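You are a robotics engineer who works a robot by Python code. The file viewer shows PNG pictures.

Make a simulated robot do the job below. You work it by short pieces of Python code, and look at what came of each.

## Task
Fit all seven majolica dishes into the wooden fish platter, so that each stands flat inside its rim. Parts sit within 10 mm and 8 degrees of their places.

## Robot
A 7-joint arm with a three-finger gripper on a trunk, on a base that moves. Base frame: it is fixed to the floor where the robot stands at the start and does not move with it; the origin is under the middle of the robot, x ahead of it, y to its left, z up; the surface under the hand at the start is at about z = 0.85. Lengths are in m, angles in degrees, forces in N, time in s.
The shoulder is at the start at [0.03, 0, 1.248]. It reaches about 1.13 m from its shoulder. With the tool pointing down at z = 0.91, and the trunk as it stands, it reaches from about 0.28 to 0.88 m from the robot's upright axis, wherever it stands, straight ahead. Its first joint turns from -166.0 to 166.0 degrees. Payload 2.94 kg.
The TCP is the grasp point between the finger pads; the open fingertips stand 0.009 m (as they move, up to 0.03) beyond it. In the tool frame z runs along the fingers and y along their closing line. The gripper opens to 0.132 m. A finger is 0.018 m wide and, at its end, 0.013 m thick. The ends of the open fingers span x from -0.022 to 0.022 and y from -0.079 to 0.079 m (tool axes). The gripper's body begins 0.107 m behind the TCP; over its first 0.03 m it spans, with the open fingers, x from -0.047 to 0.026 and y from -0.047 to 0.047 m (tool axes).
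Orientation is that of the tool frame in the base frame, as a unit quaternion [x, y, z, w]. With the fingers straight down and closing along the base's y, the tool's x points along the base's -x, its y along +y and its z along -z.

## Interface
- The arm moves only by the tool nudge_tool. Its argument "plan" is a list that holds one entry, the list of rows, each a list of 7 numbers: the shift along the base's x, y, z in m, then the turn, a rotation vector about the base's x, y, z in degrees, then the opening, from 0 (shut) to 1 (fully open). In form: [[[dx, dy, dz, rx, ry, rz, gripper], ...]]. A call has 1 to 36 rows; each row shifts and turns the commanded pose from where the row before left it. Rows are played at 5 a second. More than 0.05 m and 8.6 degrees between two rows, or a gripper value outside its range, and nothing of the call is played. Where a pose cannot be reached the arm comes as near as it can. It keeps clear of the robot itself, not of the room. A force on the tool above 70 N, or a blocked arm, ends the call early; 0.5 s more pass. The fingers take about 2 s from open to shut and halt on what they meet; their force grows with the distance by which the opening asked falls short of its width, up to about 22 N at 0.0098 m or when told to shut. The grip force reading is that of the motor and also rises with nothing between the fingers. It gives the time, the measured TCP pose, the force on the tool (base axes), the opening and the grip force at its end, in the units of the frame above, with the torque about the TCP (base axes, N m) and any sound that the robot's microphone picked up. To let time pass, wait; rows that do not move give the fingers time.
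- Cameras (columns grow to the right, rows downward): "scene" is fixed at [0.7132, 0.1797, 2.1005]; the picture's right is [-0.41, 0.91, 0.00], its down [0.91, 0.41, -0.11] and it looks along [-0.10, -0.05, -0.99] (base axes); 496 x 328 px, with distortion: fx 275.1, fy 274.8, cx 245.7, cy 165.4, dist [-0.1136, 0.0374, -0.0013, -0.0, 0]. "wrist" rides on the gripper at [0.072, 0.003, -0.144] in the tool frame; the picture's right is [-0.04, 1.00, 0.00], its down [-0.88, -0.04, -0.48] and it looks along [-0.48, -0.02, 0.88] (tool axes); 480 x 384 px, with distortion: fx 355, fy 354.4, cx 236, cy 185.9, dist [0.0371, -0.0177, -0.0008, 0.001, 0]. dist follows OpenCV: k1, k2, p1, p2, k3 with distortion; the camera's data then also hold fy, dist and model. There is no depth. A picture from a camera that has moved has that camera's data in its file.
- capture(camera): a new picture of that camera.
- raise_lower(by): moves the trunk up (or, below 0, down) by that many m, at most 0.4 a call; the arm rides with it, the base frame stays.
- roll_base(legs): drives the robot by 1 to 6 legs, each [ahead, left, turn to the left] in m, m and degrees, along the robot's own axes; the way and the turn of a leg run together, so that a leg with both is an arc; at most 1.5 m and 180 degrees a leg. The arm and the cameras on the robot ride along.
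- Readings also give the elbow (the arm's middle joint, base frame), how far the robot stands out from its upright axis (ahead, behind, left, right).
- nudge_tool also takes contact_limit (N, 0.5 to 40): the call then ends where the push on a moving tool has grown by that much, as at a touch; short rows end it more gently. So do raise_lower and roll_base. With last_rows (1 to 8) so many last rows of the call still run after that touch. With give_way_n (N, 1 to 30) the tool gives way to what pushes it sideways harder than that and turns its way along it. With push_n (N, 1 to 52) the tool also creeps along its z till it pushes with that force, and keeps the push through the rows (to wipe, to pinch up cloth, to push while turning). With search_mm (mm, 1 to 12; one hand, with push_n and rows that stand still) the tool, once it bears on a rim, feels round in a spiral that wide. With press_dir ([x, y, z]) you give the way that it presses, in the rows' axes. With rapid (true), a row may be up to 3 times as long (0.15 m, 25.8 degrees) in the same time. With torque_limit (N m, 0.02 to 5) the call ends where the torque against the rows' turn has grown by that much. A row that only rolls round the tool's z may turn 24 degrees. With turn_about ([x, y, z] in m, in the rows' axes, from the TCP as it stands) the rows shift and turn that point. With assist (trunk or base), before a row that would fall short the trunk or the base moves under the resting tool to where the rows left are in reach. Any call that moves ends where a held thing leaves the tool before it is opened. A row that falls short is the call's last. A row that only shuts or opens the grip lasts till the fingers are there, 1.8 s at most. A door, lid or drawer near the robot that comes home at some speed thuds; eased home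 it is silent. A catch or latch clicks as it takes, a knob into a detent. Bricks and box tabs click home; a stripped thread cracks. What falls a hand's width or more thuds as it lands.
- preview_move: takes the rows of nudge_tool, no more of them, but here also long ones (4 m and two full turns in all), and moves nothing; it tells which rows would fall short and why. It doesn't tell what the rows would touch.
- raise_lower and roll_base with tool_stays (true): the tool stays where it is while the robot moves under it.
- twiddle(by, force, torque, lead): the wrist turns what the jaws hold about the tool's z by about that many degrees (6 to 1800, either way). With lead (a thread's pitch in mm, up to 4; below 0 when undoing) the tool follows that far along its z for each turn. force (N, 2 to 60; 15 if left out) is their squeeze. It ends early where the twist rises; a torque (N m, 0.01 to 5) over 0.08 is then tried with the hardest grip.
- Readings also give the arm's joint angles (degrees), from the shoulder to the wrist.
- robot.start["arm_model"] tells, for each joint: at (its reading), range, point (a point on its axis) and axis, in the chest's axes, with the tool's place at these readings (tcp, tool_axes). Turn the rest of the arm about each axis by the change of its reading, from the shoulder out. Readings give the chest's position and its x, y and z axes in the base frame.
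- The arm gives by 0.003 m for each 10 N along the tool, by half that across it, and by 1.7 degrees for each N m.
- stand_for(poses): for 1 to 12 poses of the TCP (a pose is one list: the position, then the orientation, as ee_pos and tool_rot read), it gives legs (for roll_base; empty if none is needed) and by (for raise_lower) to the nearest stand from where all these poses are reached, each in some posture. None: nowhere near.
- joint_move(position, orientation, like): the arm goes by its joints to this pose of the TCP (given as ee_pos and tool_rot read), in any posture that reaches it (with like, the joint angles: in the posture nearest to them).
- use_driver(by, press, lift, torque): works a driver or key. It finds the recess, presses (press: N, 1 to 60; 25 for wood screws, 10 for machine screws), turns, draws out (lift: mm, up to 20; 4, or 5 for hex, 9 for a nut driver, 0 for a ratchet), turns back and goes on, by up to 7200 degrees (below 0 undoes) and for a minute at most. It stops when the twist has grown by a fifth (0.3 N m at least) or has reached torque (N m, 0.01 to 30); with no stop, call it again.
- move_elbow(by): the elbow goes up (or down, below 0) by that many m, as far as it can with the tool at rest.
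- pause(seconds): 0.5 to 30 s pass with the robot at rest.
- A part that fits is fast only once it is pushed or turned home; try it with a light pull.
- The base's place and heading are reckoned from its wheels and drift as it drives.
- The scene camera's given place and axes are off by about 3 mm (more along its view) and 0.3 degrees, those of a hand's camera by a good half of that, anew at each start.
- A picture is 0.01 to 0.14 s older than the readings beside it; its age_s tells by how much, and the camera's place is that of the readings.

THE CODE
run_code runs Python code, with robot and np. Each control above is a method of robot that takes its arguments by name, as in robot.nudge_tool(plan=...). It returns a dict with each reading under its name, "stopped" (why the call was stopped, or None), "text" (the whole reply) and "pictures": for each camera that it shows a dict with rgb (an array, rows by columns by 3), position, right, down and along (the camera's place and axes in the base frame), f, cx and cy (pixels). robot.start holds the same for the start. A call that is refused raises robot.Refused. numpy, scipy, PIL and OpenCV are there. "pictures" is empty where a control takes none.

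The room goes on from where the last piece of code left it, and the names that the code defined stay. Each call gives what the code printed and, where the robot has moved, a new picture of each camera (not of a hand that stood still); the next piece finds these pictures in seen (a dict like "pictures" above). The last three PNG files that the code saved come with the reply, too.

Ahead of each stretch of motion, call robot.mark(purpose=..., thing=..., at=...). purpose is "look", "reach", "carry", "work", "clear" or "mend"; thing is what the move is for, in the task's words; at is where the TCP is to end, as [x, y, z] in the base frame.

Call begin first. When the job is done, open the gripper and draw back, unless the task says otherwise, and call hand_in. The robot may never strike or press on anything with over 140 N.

Request:
begin()

```text
The code runs in /workdir/runs/start0.
time: 0.0
ee_pos: [0.3896, -0.3112, 1.1639]
tool_rot: [-0.001, 1.0, 0.001, -0.001]
ft_force: [0.0, -0.5, -0.6]
wrist_torque: [0.03, 0.01, -0.02]
grip_width: 0.1321
grasp_force: 0.1
joint angles: [41.2, 2.7, 17.7, 109.2, 0.1, 50.3, -41.2]
elbow: [0.1249, -0.0861, 1.6667]
trunk travel left (down, up): [-0.311, 0.229]
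robot x, y, heading: [0.0009, 0.0004, -0.1]
stands out: [0.455, 0.27, 0.272, 0.4]
chest position: [0.0042, -0.0015, 1.2458]
chest axes: [[1.0, 0.0, -0.0029], [0.0, 1.0, 0.0011], [0.0029, -0.0011, 1.0]]
at 0 s; pictures: scene, wrist
```

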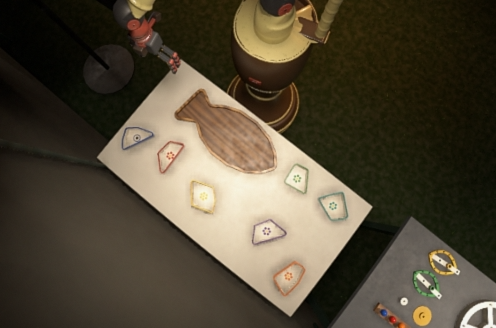

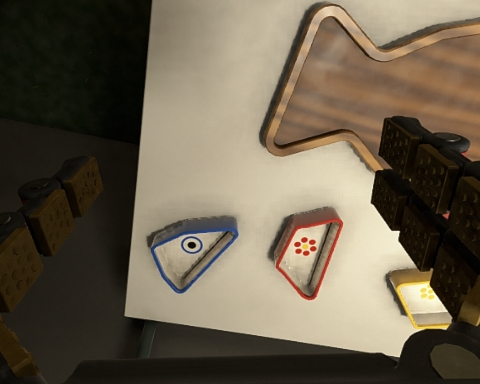

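```python
import cv2, pickle
from PIL import Image
S=robot.start
print(S.keys())
for k,v in S['pictures'].items():
    print(k,{a:(b if a!='rgb' else b.shape) for a,b in v.items()})
print(S['arm_model'])
print(S['text'])
sc=S['pictures']['scene']; wr=S['pictures']['wrist']
Image.fromarray(cv2.resize(sc['rgb'][40:328,80:390],None,fx=4,fy=4,interpolation=cv2.INTER_CUBIC)).save('a.png')
Image.fromarray(cv2.resize(wr['rgb'],None,fx=3,fy=3,interpolation=cv2.INTER_CUBIC)).save('b.png')
```

```text
dict_keys(['stopped', 'text', 'time', 'ee_pos', 'tool_rot', 'ft_force', 'wrist_torque', 'grip_width', 'grasp_force', 'joint angles', 'elbow', 'trunk travel left (down, up)', 'robot x, y, heading', 'stands out', 'chest position', 'chest axes', 'pictures', 'arm_model'])
scene {'position': array([0.7132, 0.1797, 2.1005]), 'right': array([-0.4097,  0.9122,  0.    ]), 'down': array([ 0.9064,  0.4071, -0.1131]), 'along': array([-0.1031, -0.0463, -0.9936]), 'f': 275.1, 'cx': 245.7, 'cy': 165.4, 'fy': 274.8, 'dist': array([-0.1136,  0.0374, -0.0013, -0.    ,  0.    ]), 'model': 'radial', 'age_s': 0.128, 'rgb': (328, 496, 3)}
wrist {'position': array([ 0.3177, -0.3089,  1.3063]), 'right': array([ 4.300e-02,  9.991e-01, -4.000e-04]), 'down': array([ 0.8794, -0.0376,  0.4746]), 'along': array([ 0.4742, -0.0208, -0.8801]), 'f': 355.0, 'cx': 236.0, 'cy': 185.9, 'fy': 354.4, 'dist': array([ 0.0371, -0.0177, -0.0008,  0.001 ,  0.    ]), 'model': 'radial', 'age_s': 0.125, 'rgb': (384, 480, 3)}
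{'at': [41.16, 2.68, 17.72, 109.19, 0.08, 50.33, -41.21], 'range': [[-164.0, 164.0], [-84.0, 118.0], [-26.0, 95.0], [2.0, 147.0], [-164.0, 164.0], [-115.0, 115.0], [-172.0, 172.0]], 'point': [[0.0269, 0.0012, -0.1769], [0.0264, 0.0014, 0.0011], [0.0336, -0.0053, 0.2245], [0.1211, -0.082, 0.42], [0.2178, -0.1665, 0.3682], [0.3812, -0.309, 0.1899], [0.3815, -0.3091, 0.1199]], 'axis': [[0.0029, -0.0011, -1.0], [0.6581, 0.7529, 0.0011], [0.6581, 0.7529, 0.0011], [0.6581, 0.7529, 0.0011], [0.582, -0.5079, -0.6351], [0.6588, 0.7523, 0.0021], [0.0047, -0.0013, -1.0]], 'slides': [False, False, False, False, False, False, False], 'tcp': [0.3825, -0.3094, -0.0781], 'tool_axes': [[-1.0, 0.0, -0.0047], [0.0, 1.0, -0.0013], [0.0047, -0.0013, -1.0]]}
time: 0.0
ee_pos: [0.3896, -0.3112, 1.1639]
tool_rot: [-0.001, 1.0, 0.001, -0.001]
ft_force: [0.0, -0.5, -0.6]
wrist_torque: [0.03, 0.01, -0.02]
grip_width: 0.1321
grasp_force: 0.1
joint angles: [41.2, 2.7, 17.7, 109.2, 0.1, 50.3, -41.2]
elbow: [0.1249, -0.0861, 1.6667]
trunk travel left (down, up): [-0.311, 0.229]
robot x, y, heading: [0.0009, 0.0004, -0.1]
stands out: [0.455, 0.27, 0.272, 0.4]
chest position: [0.0042, -0.0015, 1.2458]
chest axes: [[1.0, 0.0, -0.0029], [0.0, 1.0, 0.0011], [0.0029, -0.0011, 1.0]]
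at 0 s; pictures: a.png, b.png
```

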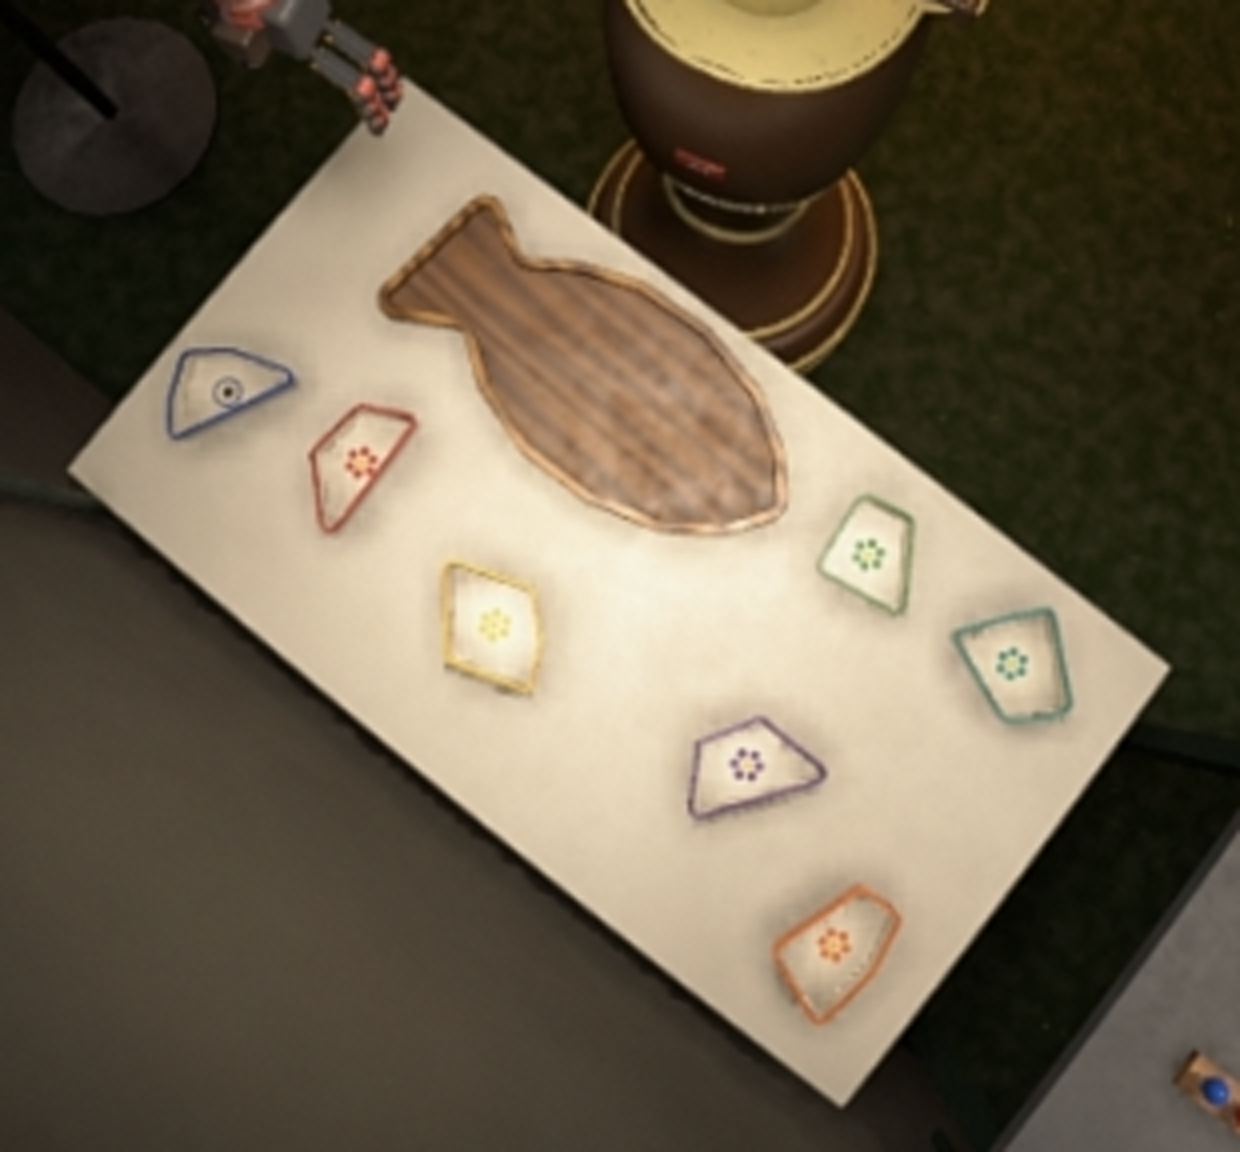

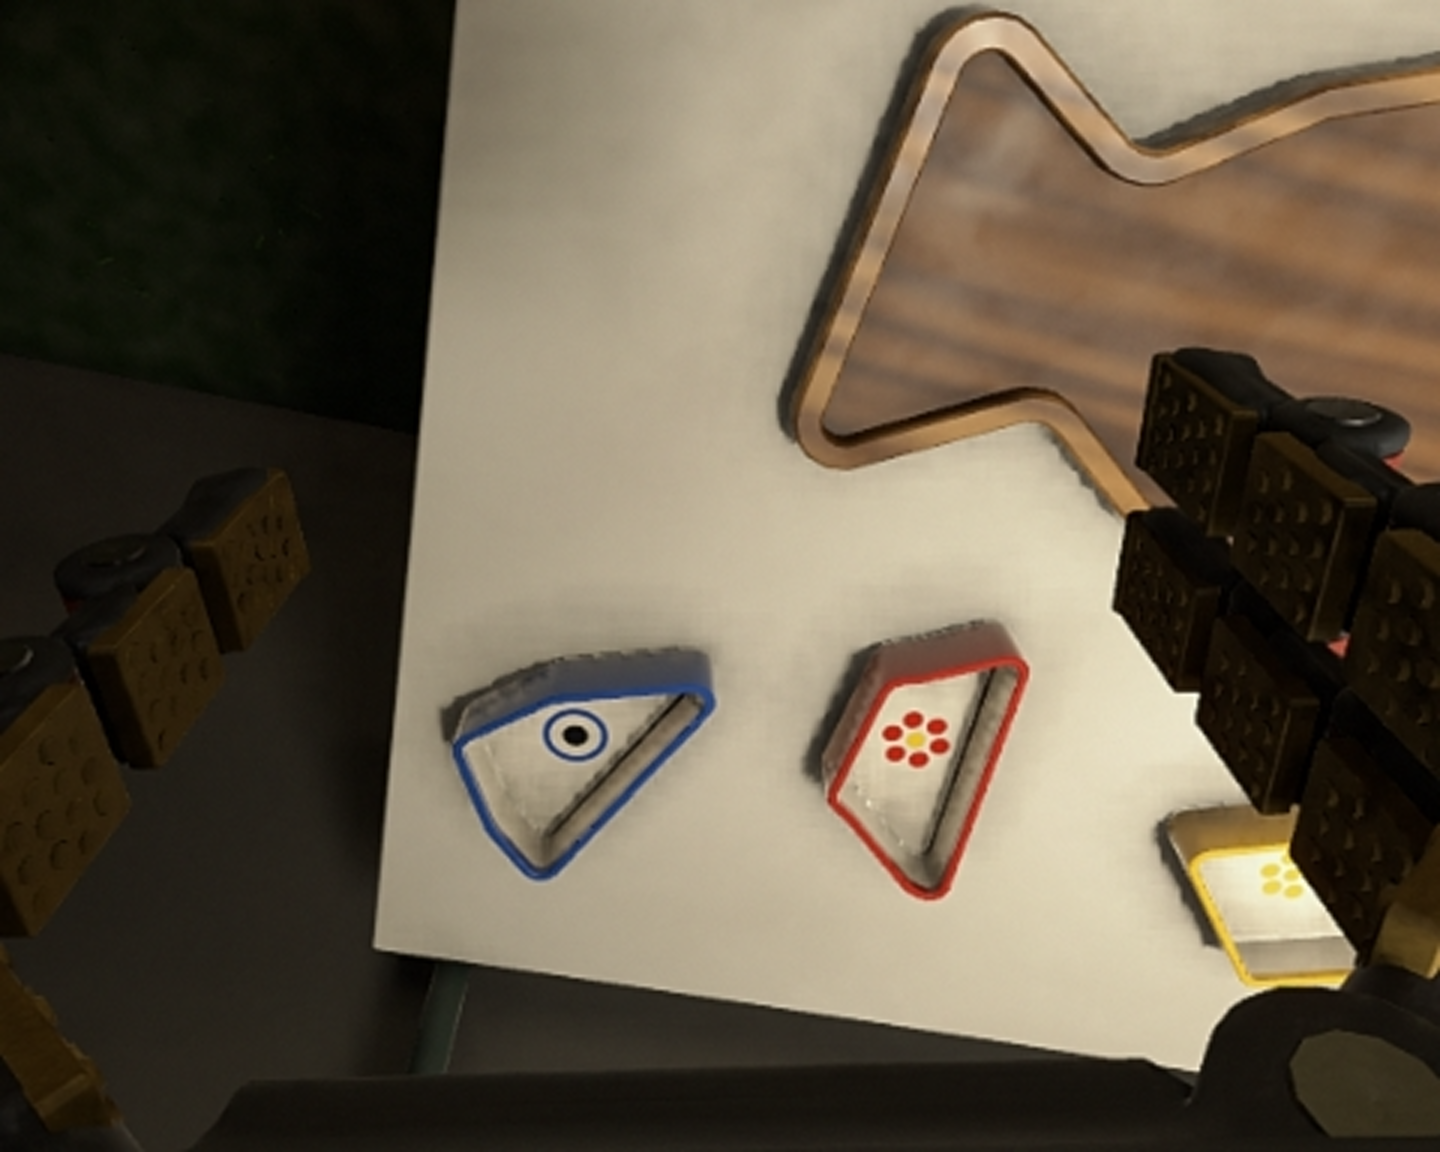

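```python
from scipy.spatial.transform import Rotation as Rot
def KD(c): return np.array([[c['f'],0,c['cx']],[0,c['fy'],c['cy']],[0,0,1.]]), np.array(c['dist'],float)
def RC(c):
    R=np.array([c['right'],c['down'],c['along']],float)
    u,s,vt=np.linalg.svd(R); return u@vt
def proj(c,P):
    P=np.asarray(P,float); sh=P.shape[:-1]
    q=(P.reshape(-1,3)-c['position'])@RC(c).T
    x=q[:,0]/q[:,2]; y=q[:,1]/q[:,2]; k1,k2,p1,p2,k3=c['dist']
    r2=x*x+y*y; r2c=np.minimum(r2,2.0); g=1+k1*r2c+k2*r2c**2+k3*r2c**3
    xd=x*g+2*p1*x*y+p2*(r2+2*x*x); yd=y*g+p1*(r2+2*y*y)+2*p2*x*y
    return np.stack([c['f']*xd+c['cx'],c['fy']*yd+c['cy']],-1).reshape(sh+(2,))
def rays(c,uv):
    K,D=KD(c); uv=np.asarray(uv,float).reshape(-1,1,2)
    n=cv2.undistortPointsIter(uv,K,D,None,None,(cv2.TERM_CRITERIA_COUNT,50,1e-9)).reshape(-1,2)
    return np.c_[n,np.ones(len(n))]@RC(c)
def back(c,uv,z):
    d=rays(c,uv); t=(z-c['position'][2])/d[:,2]
    return c['position']+d*t[:,None]
def rect(c,z,x0,x1,y0,y1,res=0.001,img=None):
    # rows: +x down, cols: +y right
    xs=np.arange(x0,x1,res); ys=np.arange(y0,y1,res)
    X,Y=np.meshgrid(xs,ys,indexing='ij')
    uv=proj(c,np.stack([X,Y,np.full_like(X,z)],-1)).astype(np.float32)
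    return cv2.remap(c['rgb'] if img is None else img,uv[...,0],uv[...,1],cv2.INTER_CUBIC)
def avg(cam,n=8):
    L=[robot.capture(camera=cam)['pictures'][cam] for i in range(n)]
    c=dict(L[-1]); c['f32']=np.mean([l['rgb'].astype(np.float32) for l in L],0); c['rgb']=np.clip(c['f32']+.5,0,255).astype(np.uint8)
    c['sd']=np.std([l['rgb'].astype(np.float32) for l in L],0).mean()
    return c
def save(a,n): Image.fromarray(np.clip(a,0,255).astype(np.uint8)).save(n)
r=robot.capture(camera='scene'); print(r['text'])
sc0=avg('scene',6); wr0=avg('wrist',4); print(sc0['sd'],wr0['sd'])
print(robot.capture(camera='scene')['text'])
save(rect(sc0,0.87,0.2,0.9,-0.5,0.75,0.0008),'a.png')
save(rect(wr0,0.87,0.2,0.9,-0.5,0.2,0.0008),'b.png')
```

```text
taken
0.66220003 4.0064073
taken
at 0 s; pictures: a.png, b.png
```

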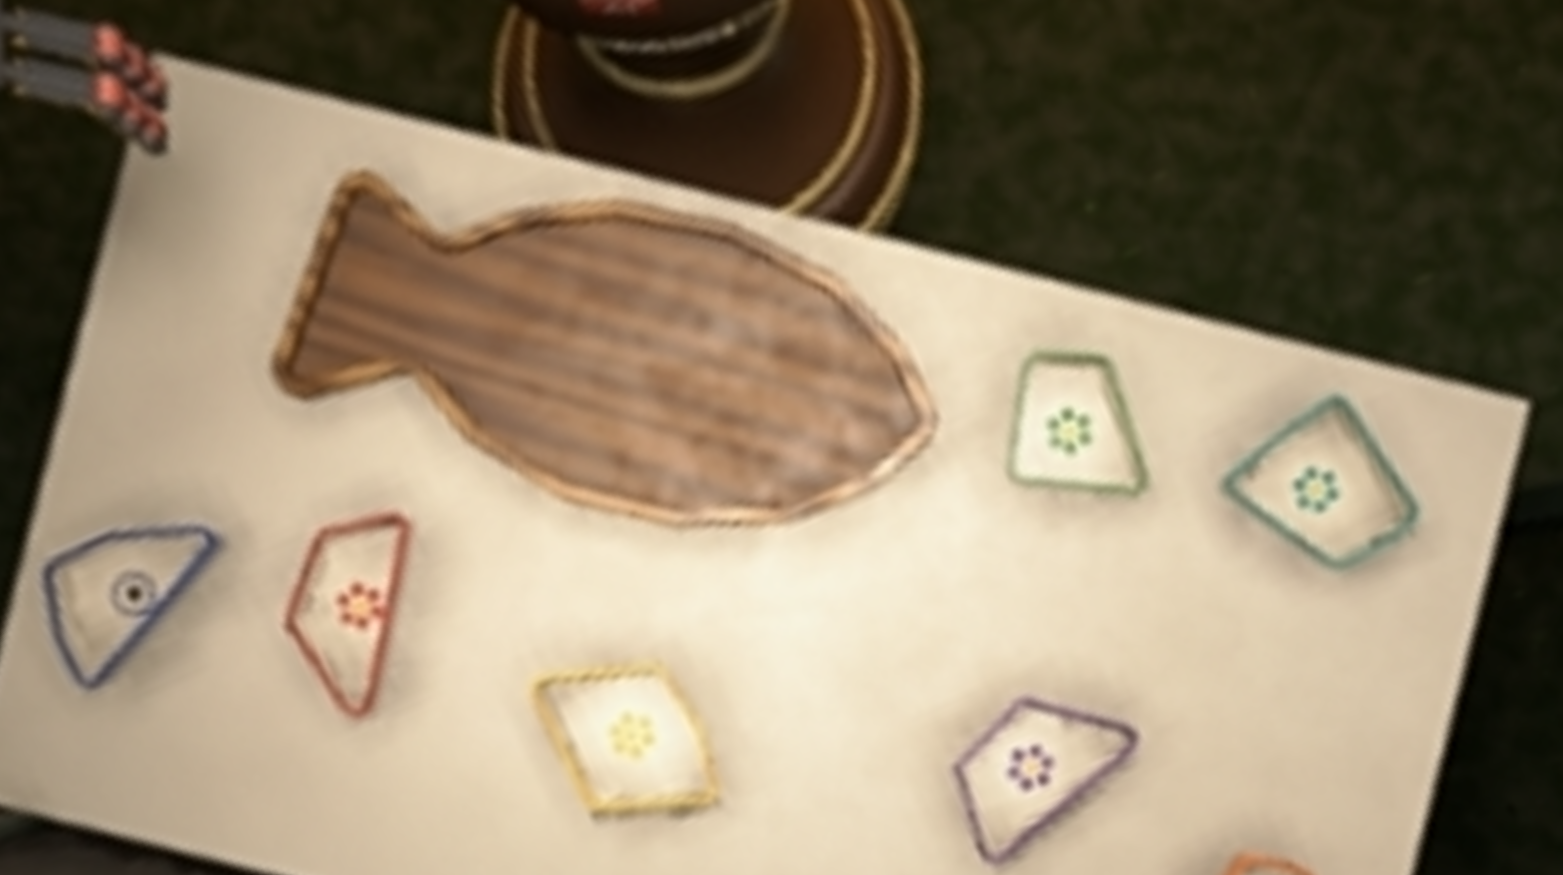

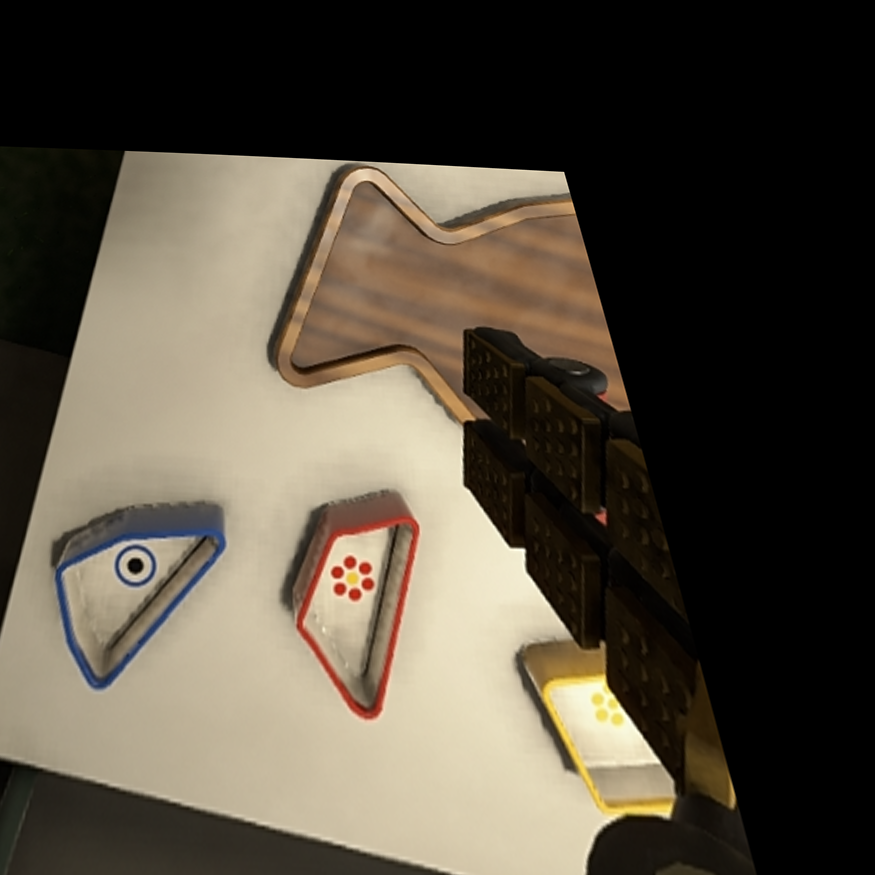

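```python
def tri(obs):
    A=np.zeros((3,3)); b=np.zeros(3); L=[]
    for c,uv in obs:
        d=rays(c,uv)[0]; d/=np.linalg.norm(d); M=np.eye(3)-np.outer(d,d); A+=M; b+=M@c['position']; L.append((M,c['position']))
    p=np.linalg.solve(A,b); return p,[np.round(M@(p-o)*1000,1) for M,o in L]
def ruv(c,z,x0,y0,res,col,row): return proj(c,np.array([x0+row*res,y0+col*res,z]))
for n,a,b in [('eye',(133.5,594),(135.5,565.5)),('redfl',(360,605),(352.5,578.5)),('yelfl',(632,735),(609,709)),('bluetip',(90,686),(99,686)),('blue2',(217,540),(223,541)),('redtip',(356,714),(370,716)),('red3',(289,624),(300,626)),('tail',(357,172),(362,167)),('tail2',(303,396),(303,386))]:
    print(n,tri([(sc0,ruv(sc0,.87,.2,-.5,.0008,*a)),(wr0,ruv(wr0,.87,.2,-.5,.0008,*b))]))
print('corner',tri([(sc0,((68+.5)/4-.5+80,(469+.5)/4-.5+40)),(wr0,((374+.5)/3-.5,(947+.5)/3-.5))]))
save(rect(sc0,0.872,0.28,0.68,-0.32,0.3,0.0004),'a.png')
save(rect(sc0,0.872,0.42,1.08,0.2,0.7,0.0005),'b.png')
save(rect(sc0,0.872,0.55,0.92,-0.5,0.12,0.0004),'c.png')
```

```text
eye (array([ 0.67327318, -0.40002746,  0.84602941]), [array([-1.2,  3.6, -1.6]), array([ 1.2, -3.6,  1.6])])
redfl (array([ 0.6818646 , -0.21596465,  0.8487559 ]), [array([-1.6,  2.6, -0.8]), array([ 1.6, -2.6,  0.8])])
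yelfl (array([0.78952817, 0.00226525, 0.84809507]), [array([ 0.2, -0.2,  0. ]), array([-0.2,  0.2, -0. ])])
bluetip (array([ 0.74799814, -0.42315894,  0.87287316]), [array([-0.7,  2.7, -1.4]), array([ 0.7, -2.7,  1.4])])
blue2 (array([ 0.63149454, -0.32311588,  0.87348845]), [array([-0.8,  1.6, -0.6]), array([ 0.8, -1.6,  0.6])])
redtip (array([ 0.76879287, -0.20896833,  0.87701977]), [array([-2. ,  3.6, -1.2]), array([ 2. , -3.6,  1.2])])
red3 (array([ 0.69777828, -0.26338315,  0.8761588 ]), [array([-1.5,  2.8, -1. ]), array([ 1.5, -2.8,  1. ])])
tail (array([ 0.33583456, -0.21236928,  0.87205414]), [array([-2.3,  1.5,  0.2]), array([ 2.3, -1.5, -0.2])])
tail2 (array([ 0.51406922, -0.25847178,  0.861809  ]), [array([-1.5,  1.9, -0.4]), array([ 1.5, -1.9,  0.4])])
corner (array([ 0.83721691, -0.54310898,  0.83710815]), [array([-0.3,  3.3, -1.9]), array([ 0.3, -3.3,  1.9])])
at 0 s; pictures: a.png, b.png, c.png
```

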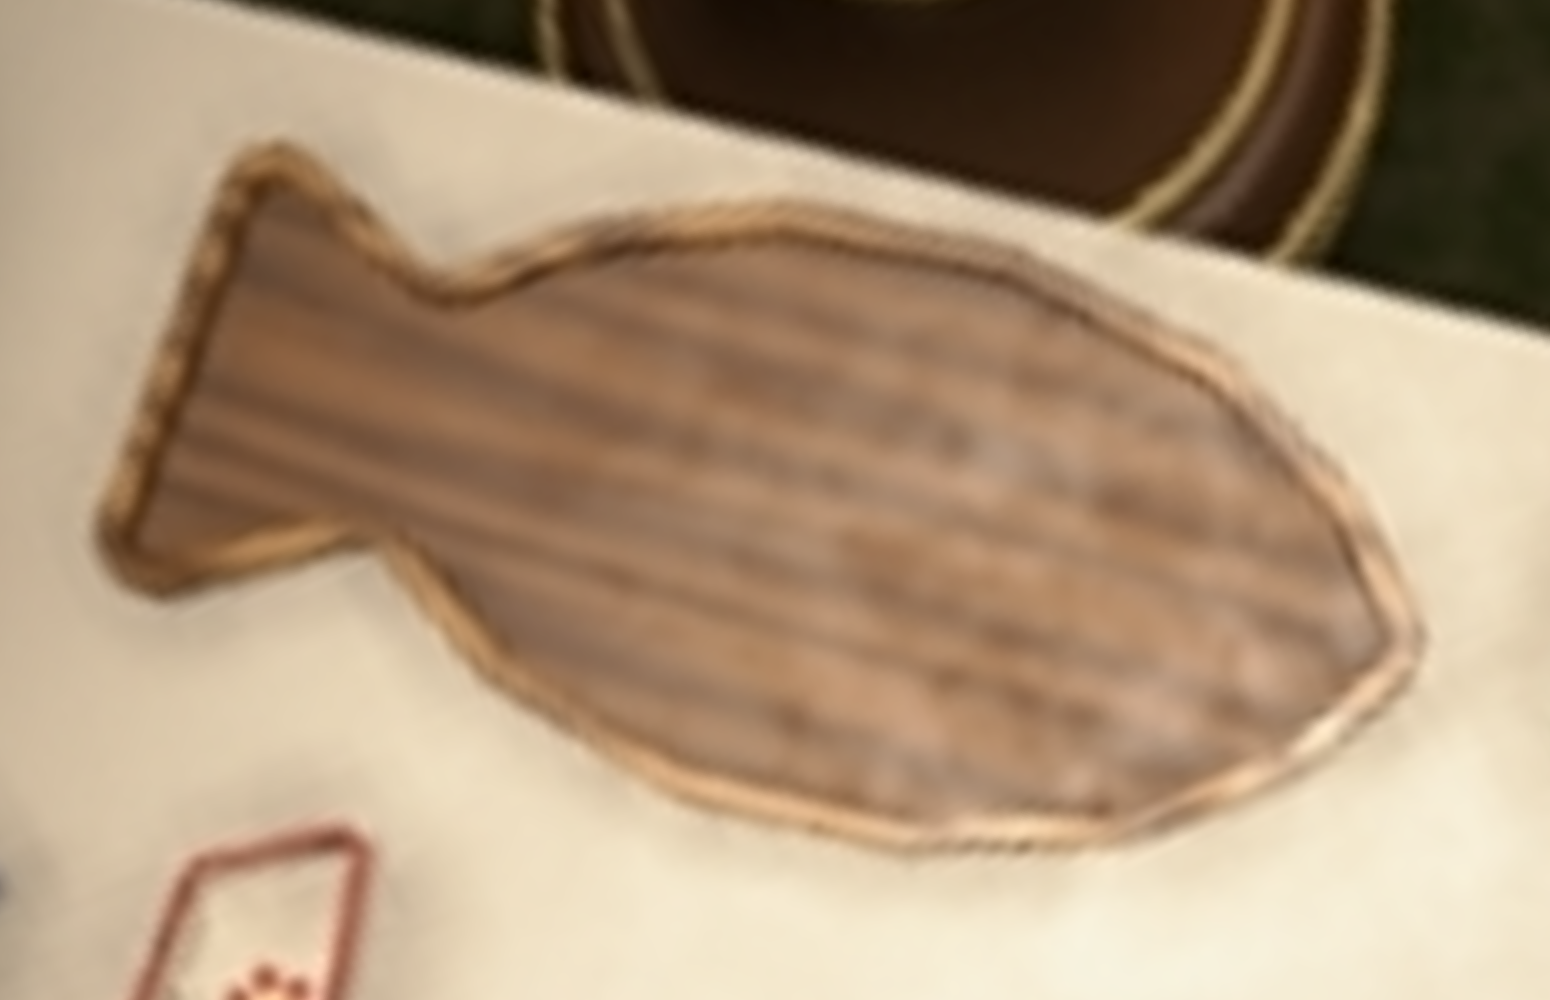

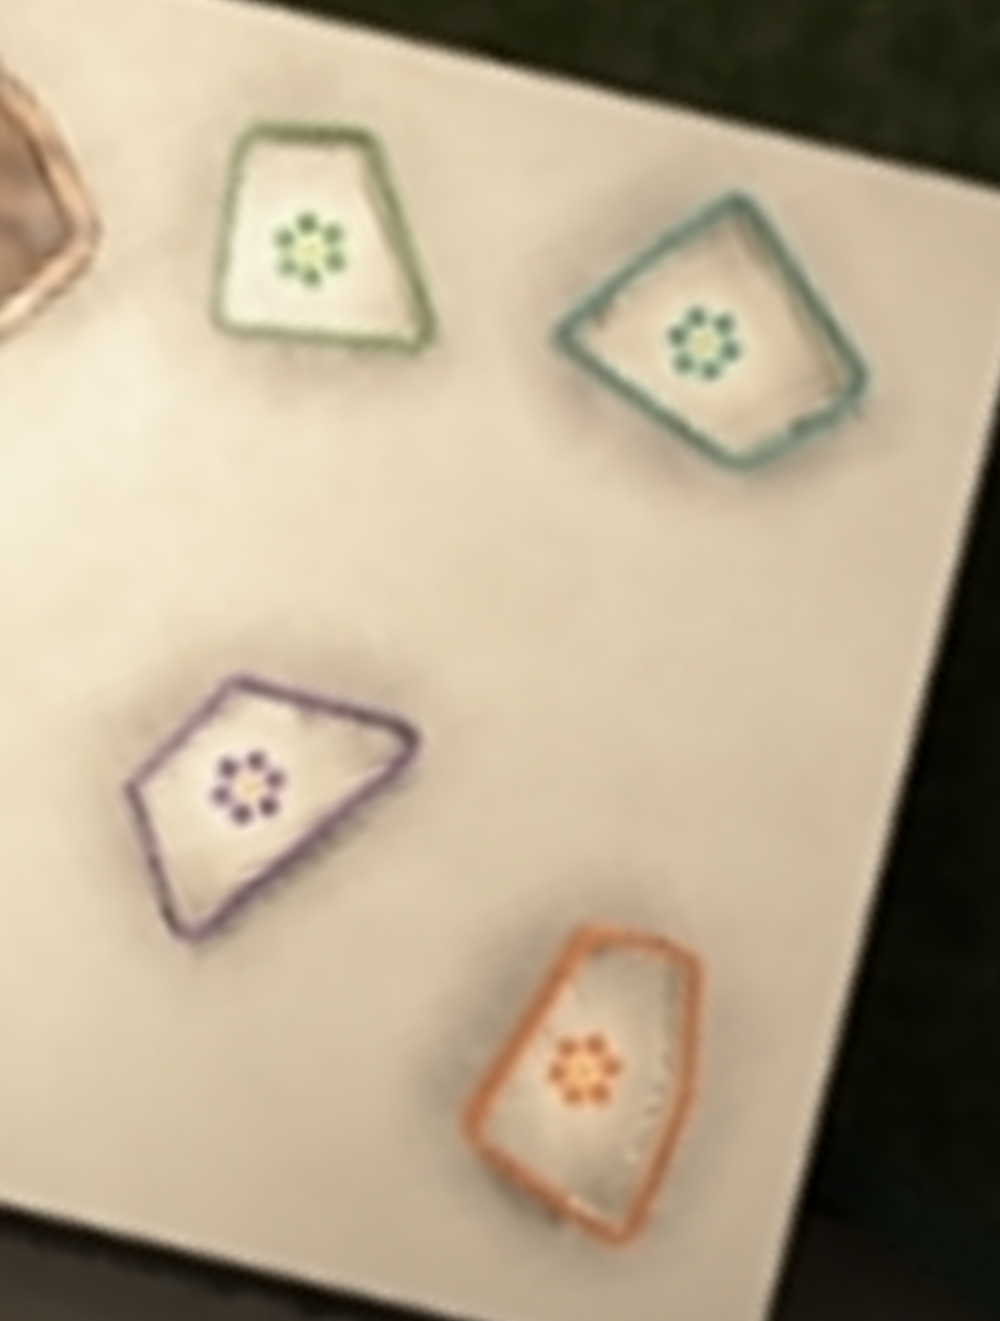

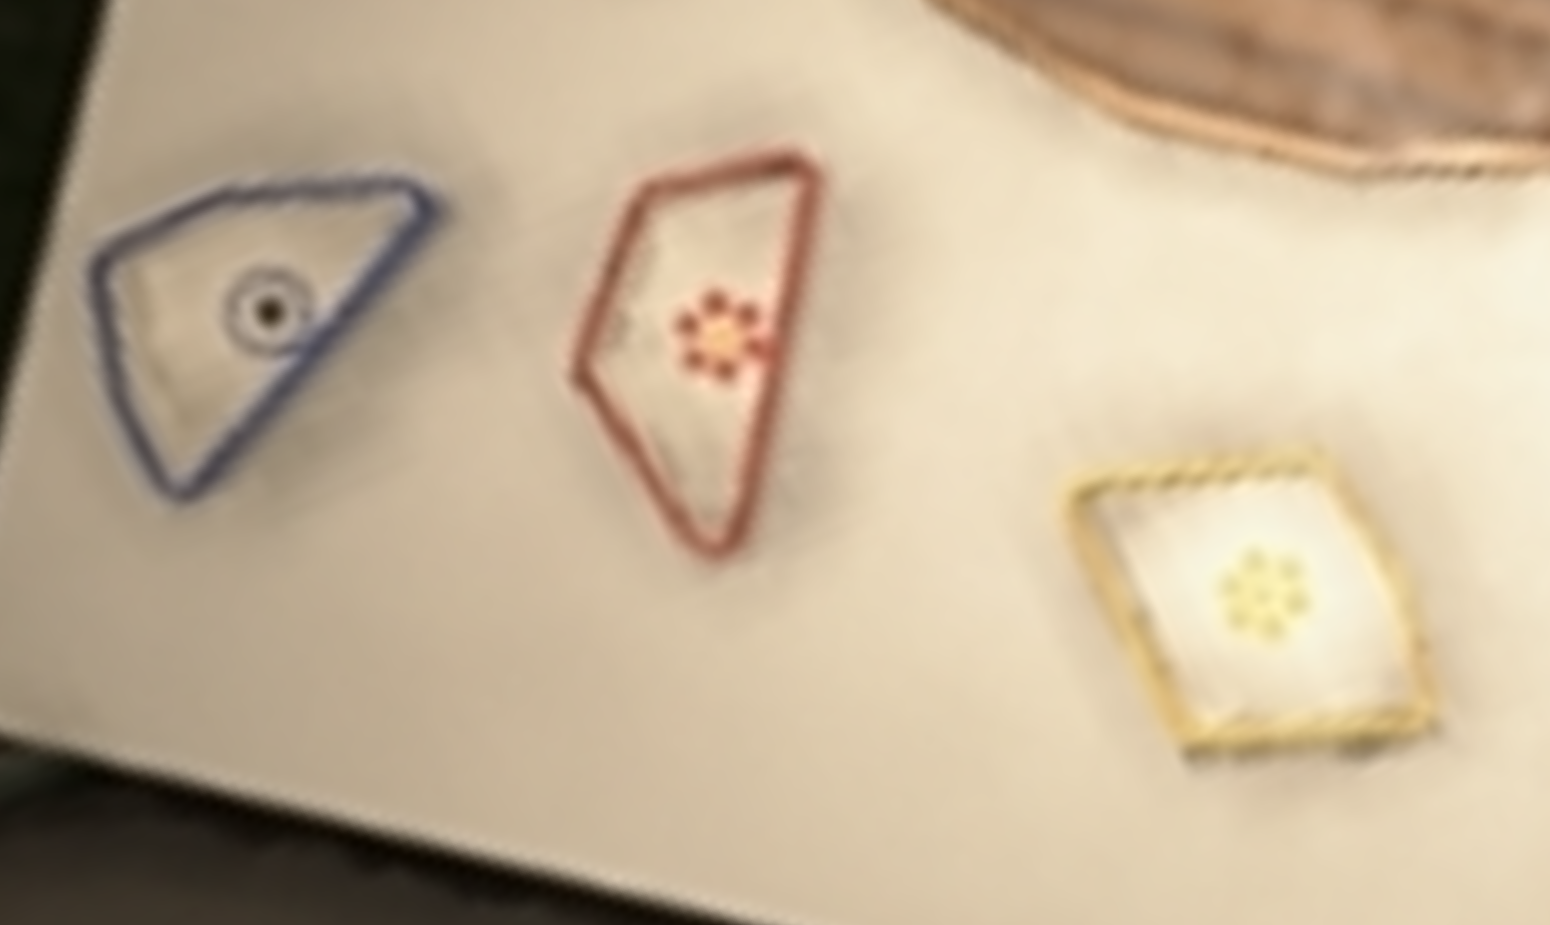

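```python
def pa(pts,x0,y0,res): pts=np.array(pts,float); return np.c_[x0+pts[:,1]*res,y0+pts[:,0]*res]
def rez(c,P,z0,z1): return back(c,proj(c,np.c_[P,np.full(len(P),z0)]),z1)[:,:2]
D0={
'blue':pa([(95,262),(225,195),(455,184),(178,512),(115,395)],.55,-.5,.0004),
'red':pa([(645,192),(820,155),(732,592),(578,372)],.55,-.5,.0004),
'yellow':pa([(1068,487),(1322,462),(1395,565),(1436,725),(1190,750)],.55,-.5,.0004),
'green':pa([(243,130),(368,133),(436,350),(217,328)],.42,.2,.0005),
'teal':pa([(740,194),(872,392),(742,468),(557,335),(640,255)],.42,.2,.0005),
'purple':pa([(238,680),(435,735),(185,952),(130,788)],.42,.2,.0005),
'orange':pa([(588,928),(696,950),(690,1090),(628,1252),(465,1130)],.42,.2,.0005)}
PL0=rez(sc0,pa([(262,160),(445,312),(620,252),(790,238),(1000,275),(1210,385),(1335,520),(1395,640),(1290,745),(1110,815),(915,820),(700,765),(510,655),(385,515),(120,570)],.28,-.32,.0004),.872,.865)
def area(P): return .5*np.sum(P[:,0]*np.roll(P[:,1],-1)-P[:,1]*np.roll(P[:,0],-1))
def ccw(P): return P if area(P)>0 else P[::-1].copy()
def desc(P):
    e=np.roll(P,-1,0)-P; L=np.linalg.norm(e,axis=1); a=np.degrees(np.arctan2(e[:,1],e[:,0]))
    return 'len',np.round(L*1000,1),'dir',np.round(a,1),'ang at vertex',np.round(180-((a-np.roll(a,1)+180)%360-180),1),'area',round(area(P)*1e6)
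for k in D0:
    D0[k]=ccw(rez(sc0,D0[k],.872,.877)); print(k,np.round(D0[k],3).tolist(),*desc(D0[k]),sep='\n   ')
PL0=ccw(PL0); print(np.round(PL0,3),*desc(PL0)); print(sum(area(P) for P in D0.values()))
try:
    import shapely; print(shapely.__version__)
except Exception as e: print(e)
try:
    import matplotlib; print(matplotlib.__version__)
except Exception as e: print(e)
import time
```

```text
blue
   [[0.708, -0.451], [0.755, -0.426], [0.624, -0.316], [0.628, -0.408], [0.655, -0.459]]
   len
   [ 52.9 171.   91.7  58.3  53.6]
   dir
   [ 28.3 139.8 -87.3 -62.7   8.6]
   ang at vertex
   [160.3  68.5  47.1 155.5 108.7]
   area
   9244
red
   [[0.699, -0.267], [0.787, -0.206], [0.612, -0.171], [0.627, -0.24]]
   len
   [107.  177.6  71.3  76.5]
   dir
   [ 35.  168.6 -78.1 -20.4]
   ang at vertex
   [124.6  46.4  66.7 122.4]
   area
   9179
yellow
   [[0.849, -0.023], [0.839, 0.075], [0.776, 0.058], [0.735, 0.029], [0.745, -0.072]]
   len
   [ 98.5  65.8  50.3 101.7 115.5]
   dir
   [  95.8 -165.6 -144.7  -84.4   24.9]
   ang at vertex
   [109.1  81.4 159.  119.7  70.7]
   area
   11494
green
   [[0.585, 0.308], [0.595, 0.417], [0.487, 0.383], [0.486, 0.321]]
   len
   [109.6 113.2  62.3  99.4]
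   dir
   [  84.3 -162.6  -91.4   -7.5]
   ang at vertex
   [ 88.3  66.9 108.8  96.1]
   area
   8785
teal
   [[0.548, 0.519], [0.588, 0.477], [0.654, 0.569], [0.616, 0.634], [0.518, 0.568]]
   len
   [ 57.4 113.5  75.  118.5  58.3]
   dir
   [ -46.1   54.3  120.3 -146.3  -58.6]
   ang at vertex
   [167.4  79.7 114.   86.6  92.3]
   area
   11051
purple
   [[0.814, 0.265], [0.895, 0.292], [0.787, 0.417], [0.76, 0.318]]
   len
   [ 86.1 164.8 101.9  76.1]
   dir
   [  18.5  131.  -105.6  -45. ]
   ang at vertex
   [116.5  67.6  56.6 119.4]
   area
   9937
orange
   [[0.984, 0.431], [1.045, 0.513], [0.964, 0.544], [0.894, 0.547], [0.883, 0.493]]
   len
   [101.4  86.4  69.8  54.9 117.8]
   dir
   [  53.2  159.1  177.5 -101.5  -31.3]
   ang at vertex
   [ 95.5  74.1 161.5  99.1 109.8]
   area
   11128
[[ 0.507 -0.275]
 [ 0.485 -0.168]
 [ 0.541 -0.118]
 [ 0.585 -0.041]
 [ 0.607  0.045]
 [ 0.605  0.124]
 [ 0.577  0.196]
 [ 0.535  0.238]
 [ 0.487  0.214]
 [ 0.432  0.164]
 [ 0.388  0.079]
 [ 0.373 -0.005]
 [ 0.379 -0.073]
 [ 0.403 -0.144]
 [ 0.342 -0.217]] len [108.9  75.5  88.3  89.3  78.5  77.7  59.7  54.   74.   95.4  85.8  68.6
  74.4  95.7 174.5] dir [ 101.7   41.8   59.9   75.7   91.5  111.3  135.  -153.4 -137.2 -117.6
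 -100.   -85.3  -71.1 -129.7  -19.1] ang at vertex [ 59.2 240.  161.8 164.3 164.2 160.2 156.3 108.4 163.8 160.4 162.3 165.3
 165.8 238.6  69.4] area 79968
0.07081869175612232
No module named 'shapely'
No module named 'matplotlib'
at 0 s; pictures: none, as the robot has not moved
```

```python
from scipy.optimize import least_squares, minimize
from scipy import ndimage as ndi
import itertools
def R2(a): c,s=np.cos(a),np.sin(a); return np.array([[c,-s],[s,c]])
def cen(P):
    Q=np.roll(P,-1,0); w=P[:,0]*Q[:,1]-P[:,1]*Q[:,0]; return ((P+Q)*w[:,None]).sum(0)/(3*w.sum())
def normals(P):
    e=np.roll(P,-1,0)-P; e=e/np.linalg.norm(e,axis=1)[:,None]; return np.c_[e[:,1],-e[:,0]]
def offs(P,d):
    n=normals(P); m=np.roll(n,1,0); return P+d*(n+m)/(1+(n*m).sum(1))[:,None]
def sd(P,X):
    X=np.atleast_2d(X); A=P; B=np.roll(P,-1,0); e=B-A
    w=X[:,None]-A[None]; t=np.clip((w*e).sum(-1)/(e*e).sum(-1),0,1)
    d=np.linalg.norm(w-t[...,None]*e,axis=-1).min(1)
    c=((A[None,:,1]>X[:,None,1])!=(B[None,:,1]>X[:,None,1]))&(X[:,None,0]<A[None,:,0]+e[None,:,0]*w[...,1]/(e[None,:,1]+1e-15))
    return np.where(c.sum(1)%2==1,-d,d)
def samp(P,n=4): return np.concatenate([P+(np.roll(P,-1,0)-P)*t for t in np.arange(n)/n])
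L0={k:P-cen(P) for k,P in D0.items()}
ax=np.array([.535,.238])-np.array([.444,-.156]); ax/=np.linalg.norm(ax); nx=np.array([ax[1],-ax[0]]); o=np.array([.444,-.156])
def F(u,v): return o+u*ax+v*nx
def put(L,p): return L@R2(p[2]).T+p[:2]
def sat(A,B):
    return max(((B[None]-A[:,None])*normals(A)[:,None]).sum(-1).min(1).max(),((A[None]-B[:,None])*normals(B)[:,None]).sum(-1).min(1).max())
def res(x,names,g=0.005):
    Ps=[put(L0[k],x[3*i:3*i+3]) for i,k in enumerate(names)]
    r=[np.maximum(0,sd(PL0,np.concatenate(Ps))+g*.6)]
    r.append([max(0,g-sat(A,B)) for A,B in itertools.combinations(Ps,2)])
    return np.concatenate(r)*1000
fx={}
for k,p in [('purple',F(-.04,0)),('red',F(.045,0)),('blue',F(.345,0))]:
    best=sorted([(s.cost,tuple(s.x)) for s in [least_squares(lambda x:np.r_[res(x,[k]),(x[:2]-p)*100],np.r_[p,a]) for a in np.radians(np.arange(0,360,30))]])
    print(k,[(round(c,1),np.round(x[:2],3).tolist(),round(np.degrees(x[2])%360)) for c,x in best[:5]])
def dr(k,i): e=D0[k][(i+1)%len(D0[k])]-D0[k][i]; return np.arctan2(e[1],e[0])
fx['purple']=np.r_[F(-.047,0),np.radians(-19.1)-dr('purple',1)]
fx['red']=np.r_[F(.047,0),np.radians(-16)-dr('red',3)]
fx['blue']=np.r_[F(.34,0.005),np.radians(135)-dr('blue',3)]
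rng=np.random.default_rng(0); out=[]
slots=[F(.14,.05),F(.14,-.05),F(.25,.05),F(.25,-.05)]
mid=['yellow','green','teal','orange']; names=list(fx)+mid
t0=time.time()
while time.time()-t0<45:
    pm=rng.permutation(4)
    x0=np.concatenate([fx[k] for k in fx]+[np.r_[slots[j],rng.uniform(0,2*np.pi)] for j in pm])
    s=least_squares(lambda y:res(np.r_[x0[:9],y],names),x0[9:],x_scale=np.tile([.01,.01,.2],4),max_nfev=15)
    out.append((s.cost,np.r_[x0[:9],s.x]))
out.sort(key=lambda a:a[0]); print(len(out),[round(a[0]) for a in out[:10]])
COL={'blue':(40,80,220),'red':(220,30,30),'yellow':(230,200,20),'green':(60,170,50),'teal':(0,160,160),'purple':(140,60,180),'orange':(250,120,20)}
def draw(Ps,PL,res_=0.0008,x0=.3,y0=-.32):
    im=np.full((int(.36/res_),int(.6/res_),3),255,np.uint8)
    f=lambda P:np.round(np.c_[(P[:,1]-y0)/res_,(P[:,0]-x0)/res_]*16).astype(np.int32)
    cv2.polylines(im,[f(PL)],True,(0,0,0),1,cv2.LINE_AA,4)
    for k,P in Ps.items(): cv2.polylines(im,[f(P)],True,COL[k],2,cv2.LINE_AA,4)
    return im
ims=[]
for c,x in out[:4]:
    s=least_squares(lambda y:res(y,names),x,x_scale=np.tile([.01,.01,.2],7),max_nfev=40); print(s.cost)
    ims.append(draw({k:put(L0[k],s.x[3*i:3*i+3]) for i,k in enumerate(names)},PL0))
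save(np.vstack([np.hstack(ims[:2]),np.hstack(ims[2:])]),'a.png')
```

```text
purple [(np.float64(0.7), [0.444, -0.188], 322), (np.float64(0.7), [0.444, -0.188], 322), (np.float64(0.7), [0.444, -0.188], 322), (np.float64(0.7), [0.444, -0.188], 322), (np.float64(0.7), [0.444, -0.188], 322)]
red [(np.float64(0.0), [0.454, -0.112], 73), (np.float64(0.0), [0.454, -0.112], 90), (np.float64(0.0), [0.454, -0.112], 215), (np.float64(0.0), [0.454, -0.112], 240), (np.float64(0.0), [0.454, -0.112], 270)]
blue [(np.float64(0.9), [0.53, 0.17], 197), (np.float64(0.9), [0.53, 0.17], 197), (np.float64(0.9), [0.53, 0.17], 197), (np.float64(0.9), [0.53, 0.17], 197), (np.float64(0.9), [0.53, 0.17], 197)]
254 [268, 329, 381, 447, 455, 463, 470, 480, 489, 498]
158.0488997095091
121.27676375657369
241.08387271747725
207.3607765091472
at 0 s; pictures: a.png
```

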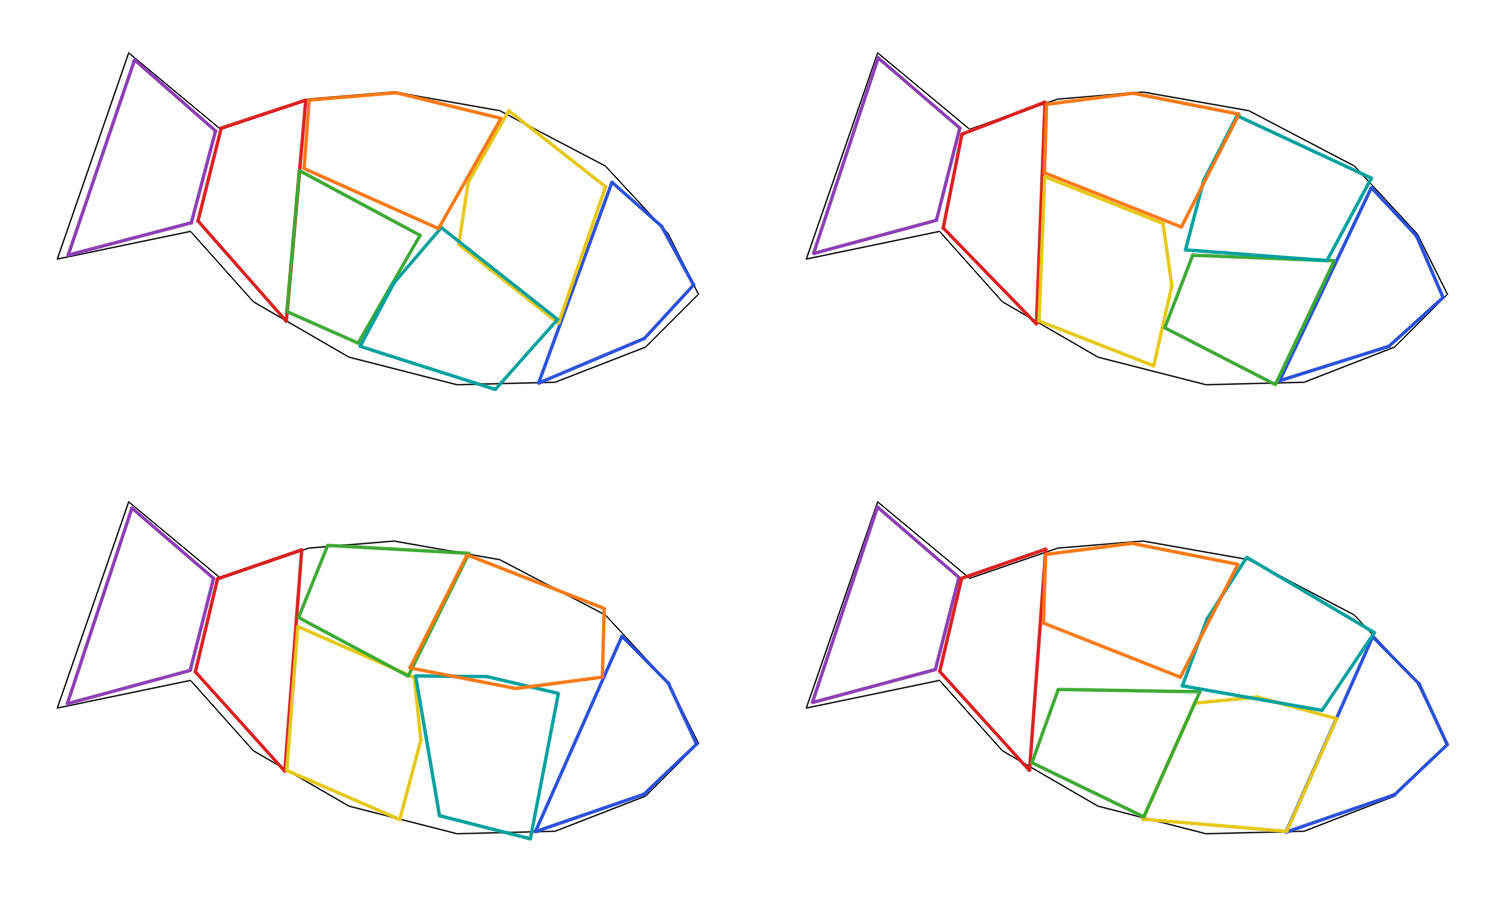

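```python
def chord(k,i,j): e=D0[k][j%len(D0[k])]-D0[k][i]; return np.arctan2(e[1],e[0])
oute={'yellow':[chord('yellow',1,3)],'teal':[chord('teal',4,1)],'orange':[chord('orange',1,3)],'green':[chord('green',i,i+1) for i in range(4)]}
sdir=np.radians([70,-95,92,-120])
out=[];t0=time.time()
for pm in itertools.permutations(range(4)):
  for gi in range(4):
    x0=np.concatenate([fx[k] for k in fx]+[np.r_[slots[j],sdir[j]-oute[k][gi if k=='green' else 0]] for k,j in zip(mid,pm)])
    s=least_squares(lambda y:res(y,names),x0,x_scale=np.tile([.01,.01,.2],7),max_nfev=18)
    out.append((s.cost,s.x))
out.sort(key=lambda a:a[0]); print(time.time()-t0,[round(a[0]) for a in out[:10]])
ims=[]
for c,x in out[:4]:
    ims.append(draw({k:put(L0[k],x[3*i:3*i+3]) for i,k in enumerate(names)},PL0))
save(np.vstack([np.hstack(ims[:2]),np.hstack(ims[2:])]),'a.png')
```

```text
28.52468490600586 [178, 236, 309, 338, 343, 350, 352, 359, 383, 399]
at 0 s; pictures: a.png
```

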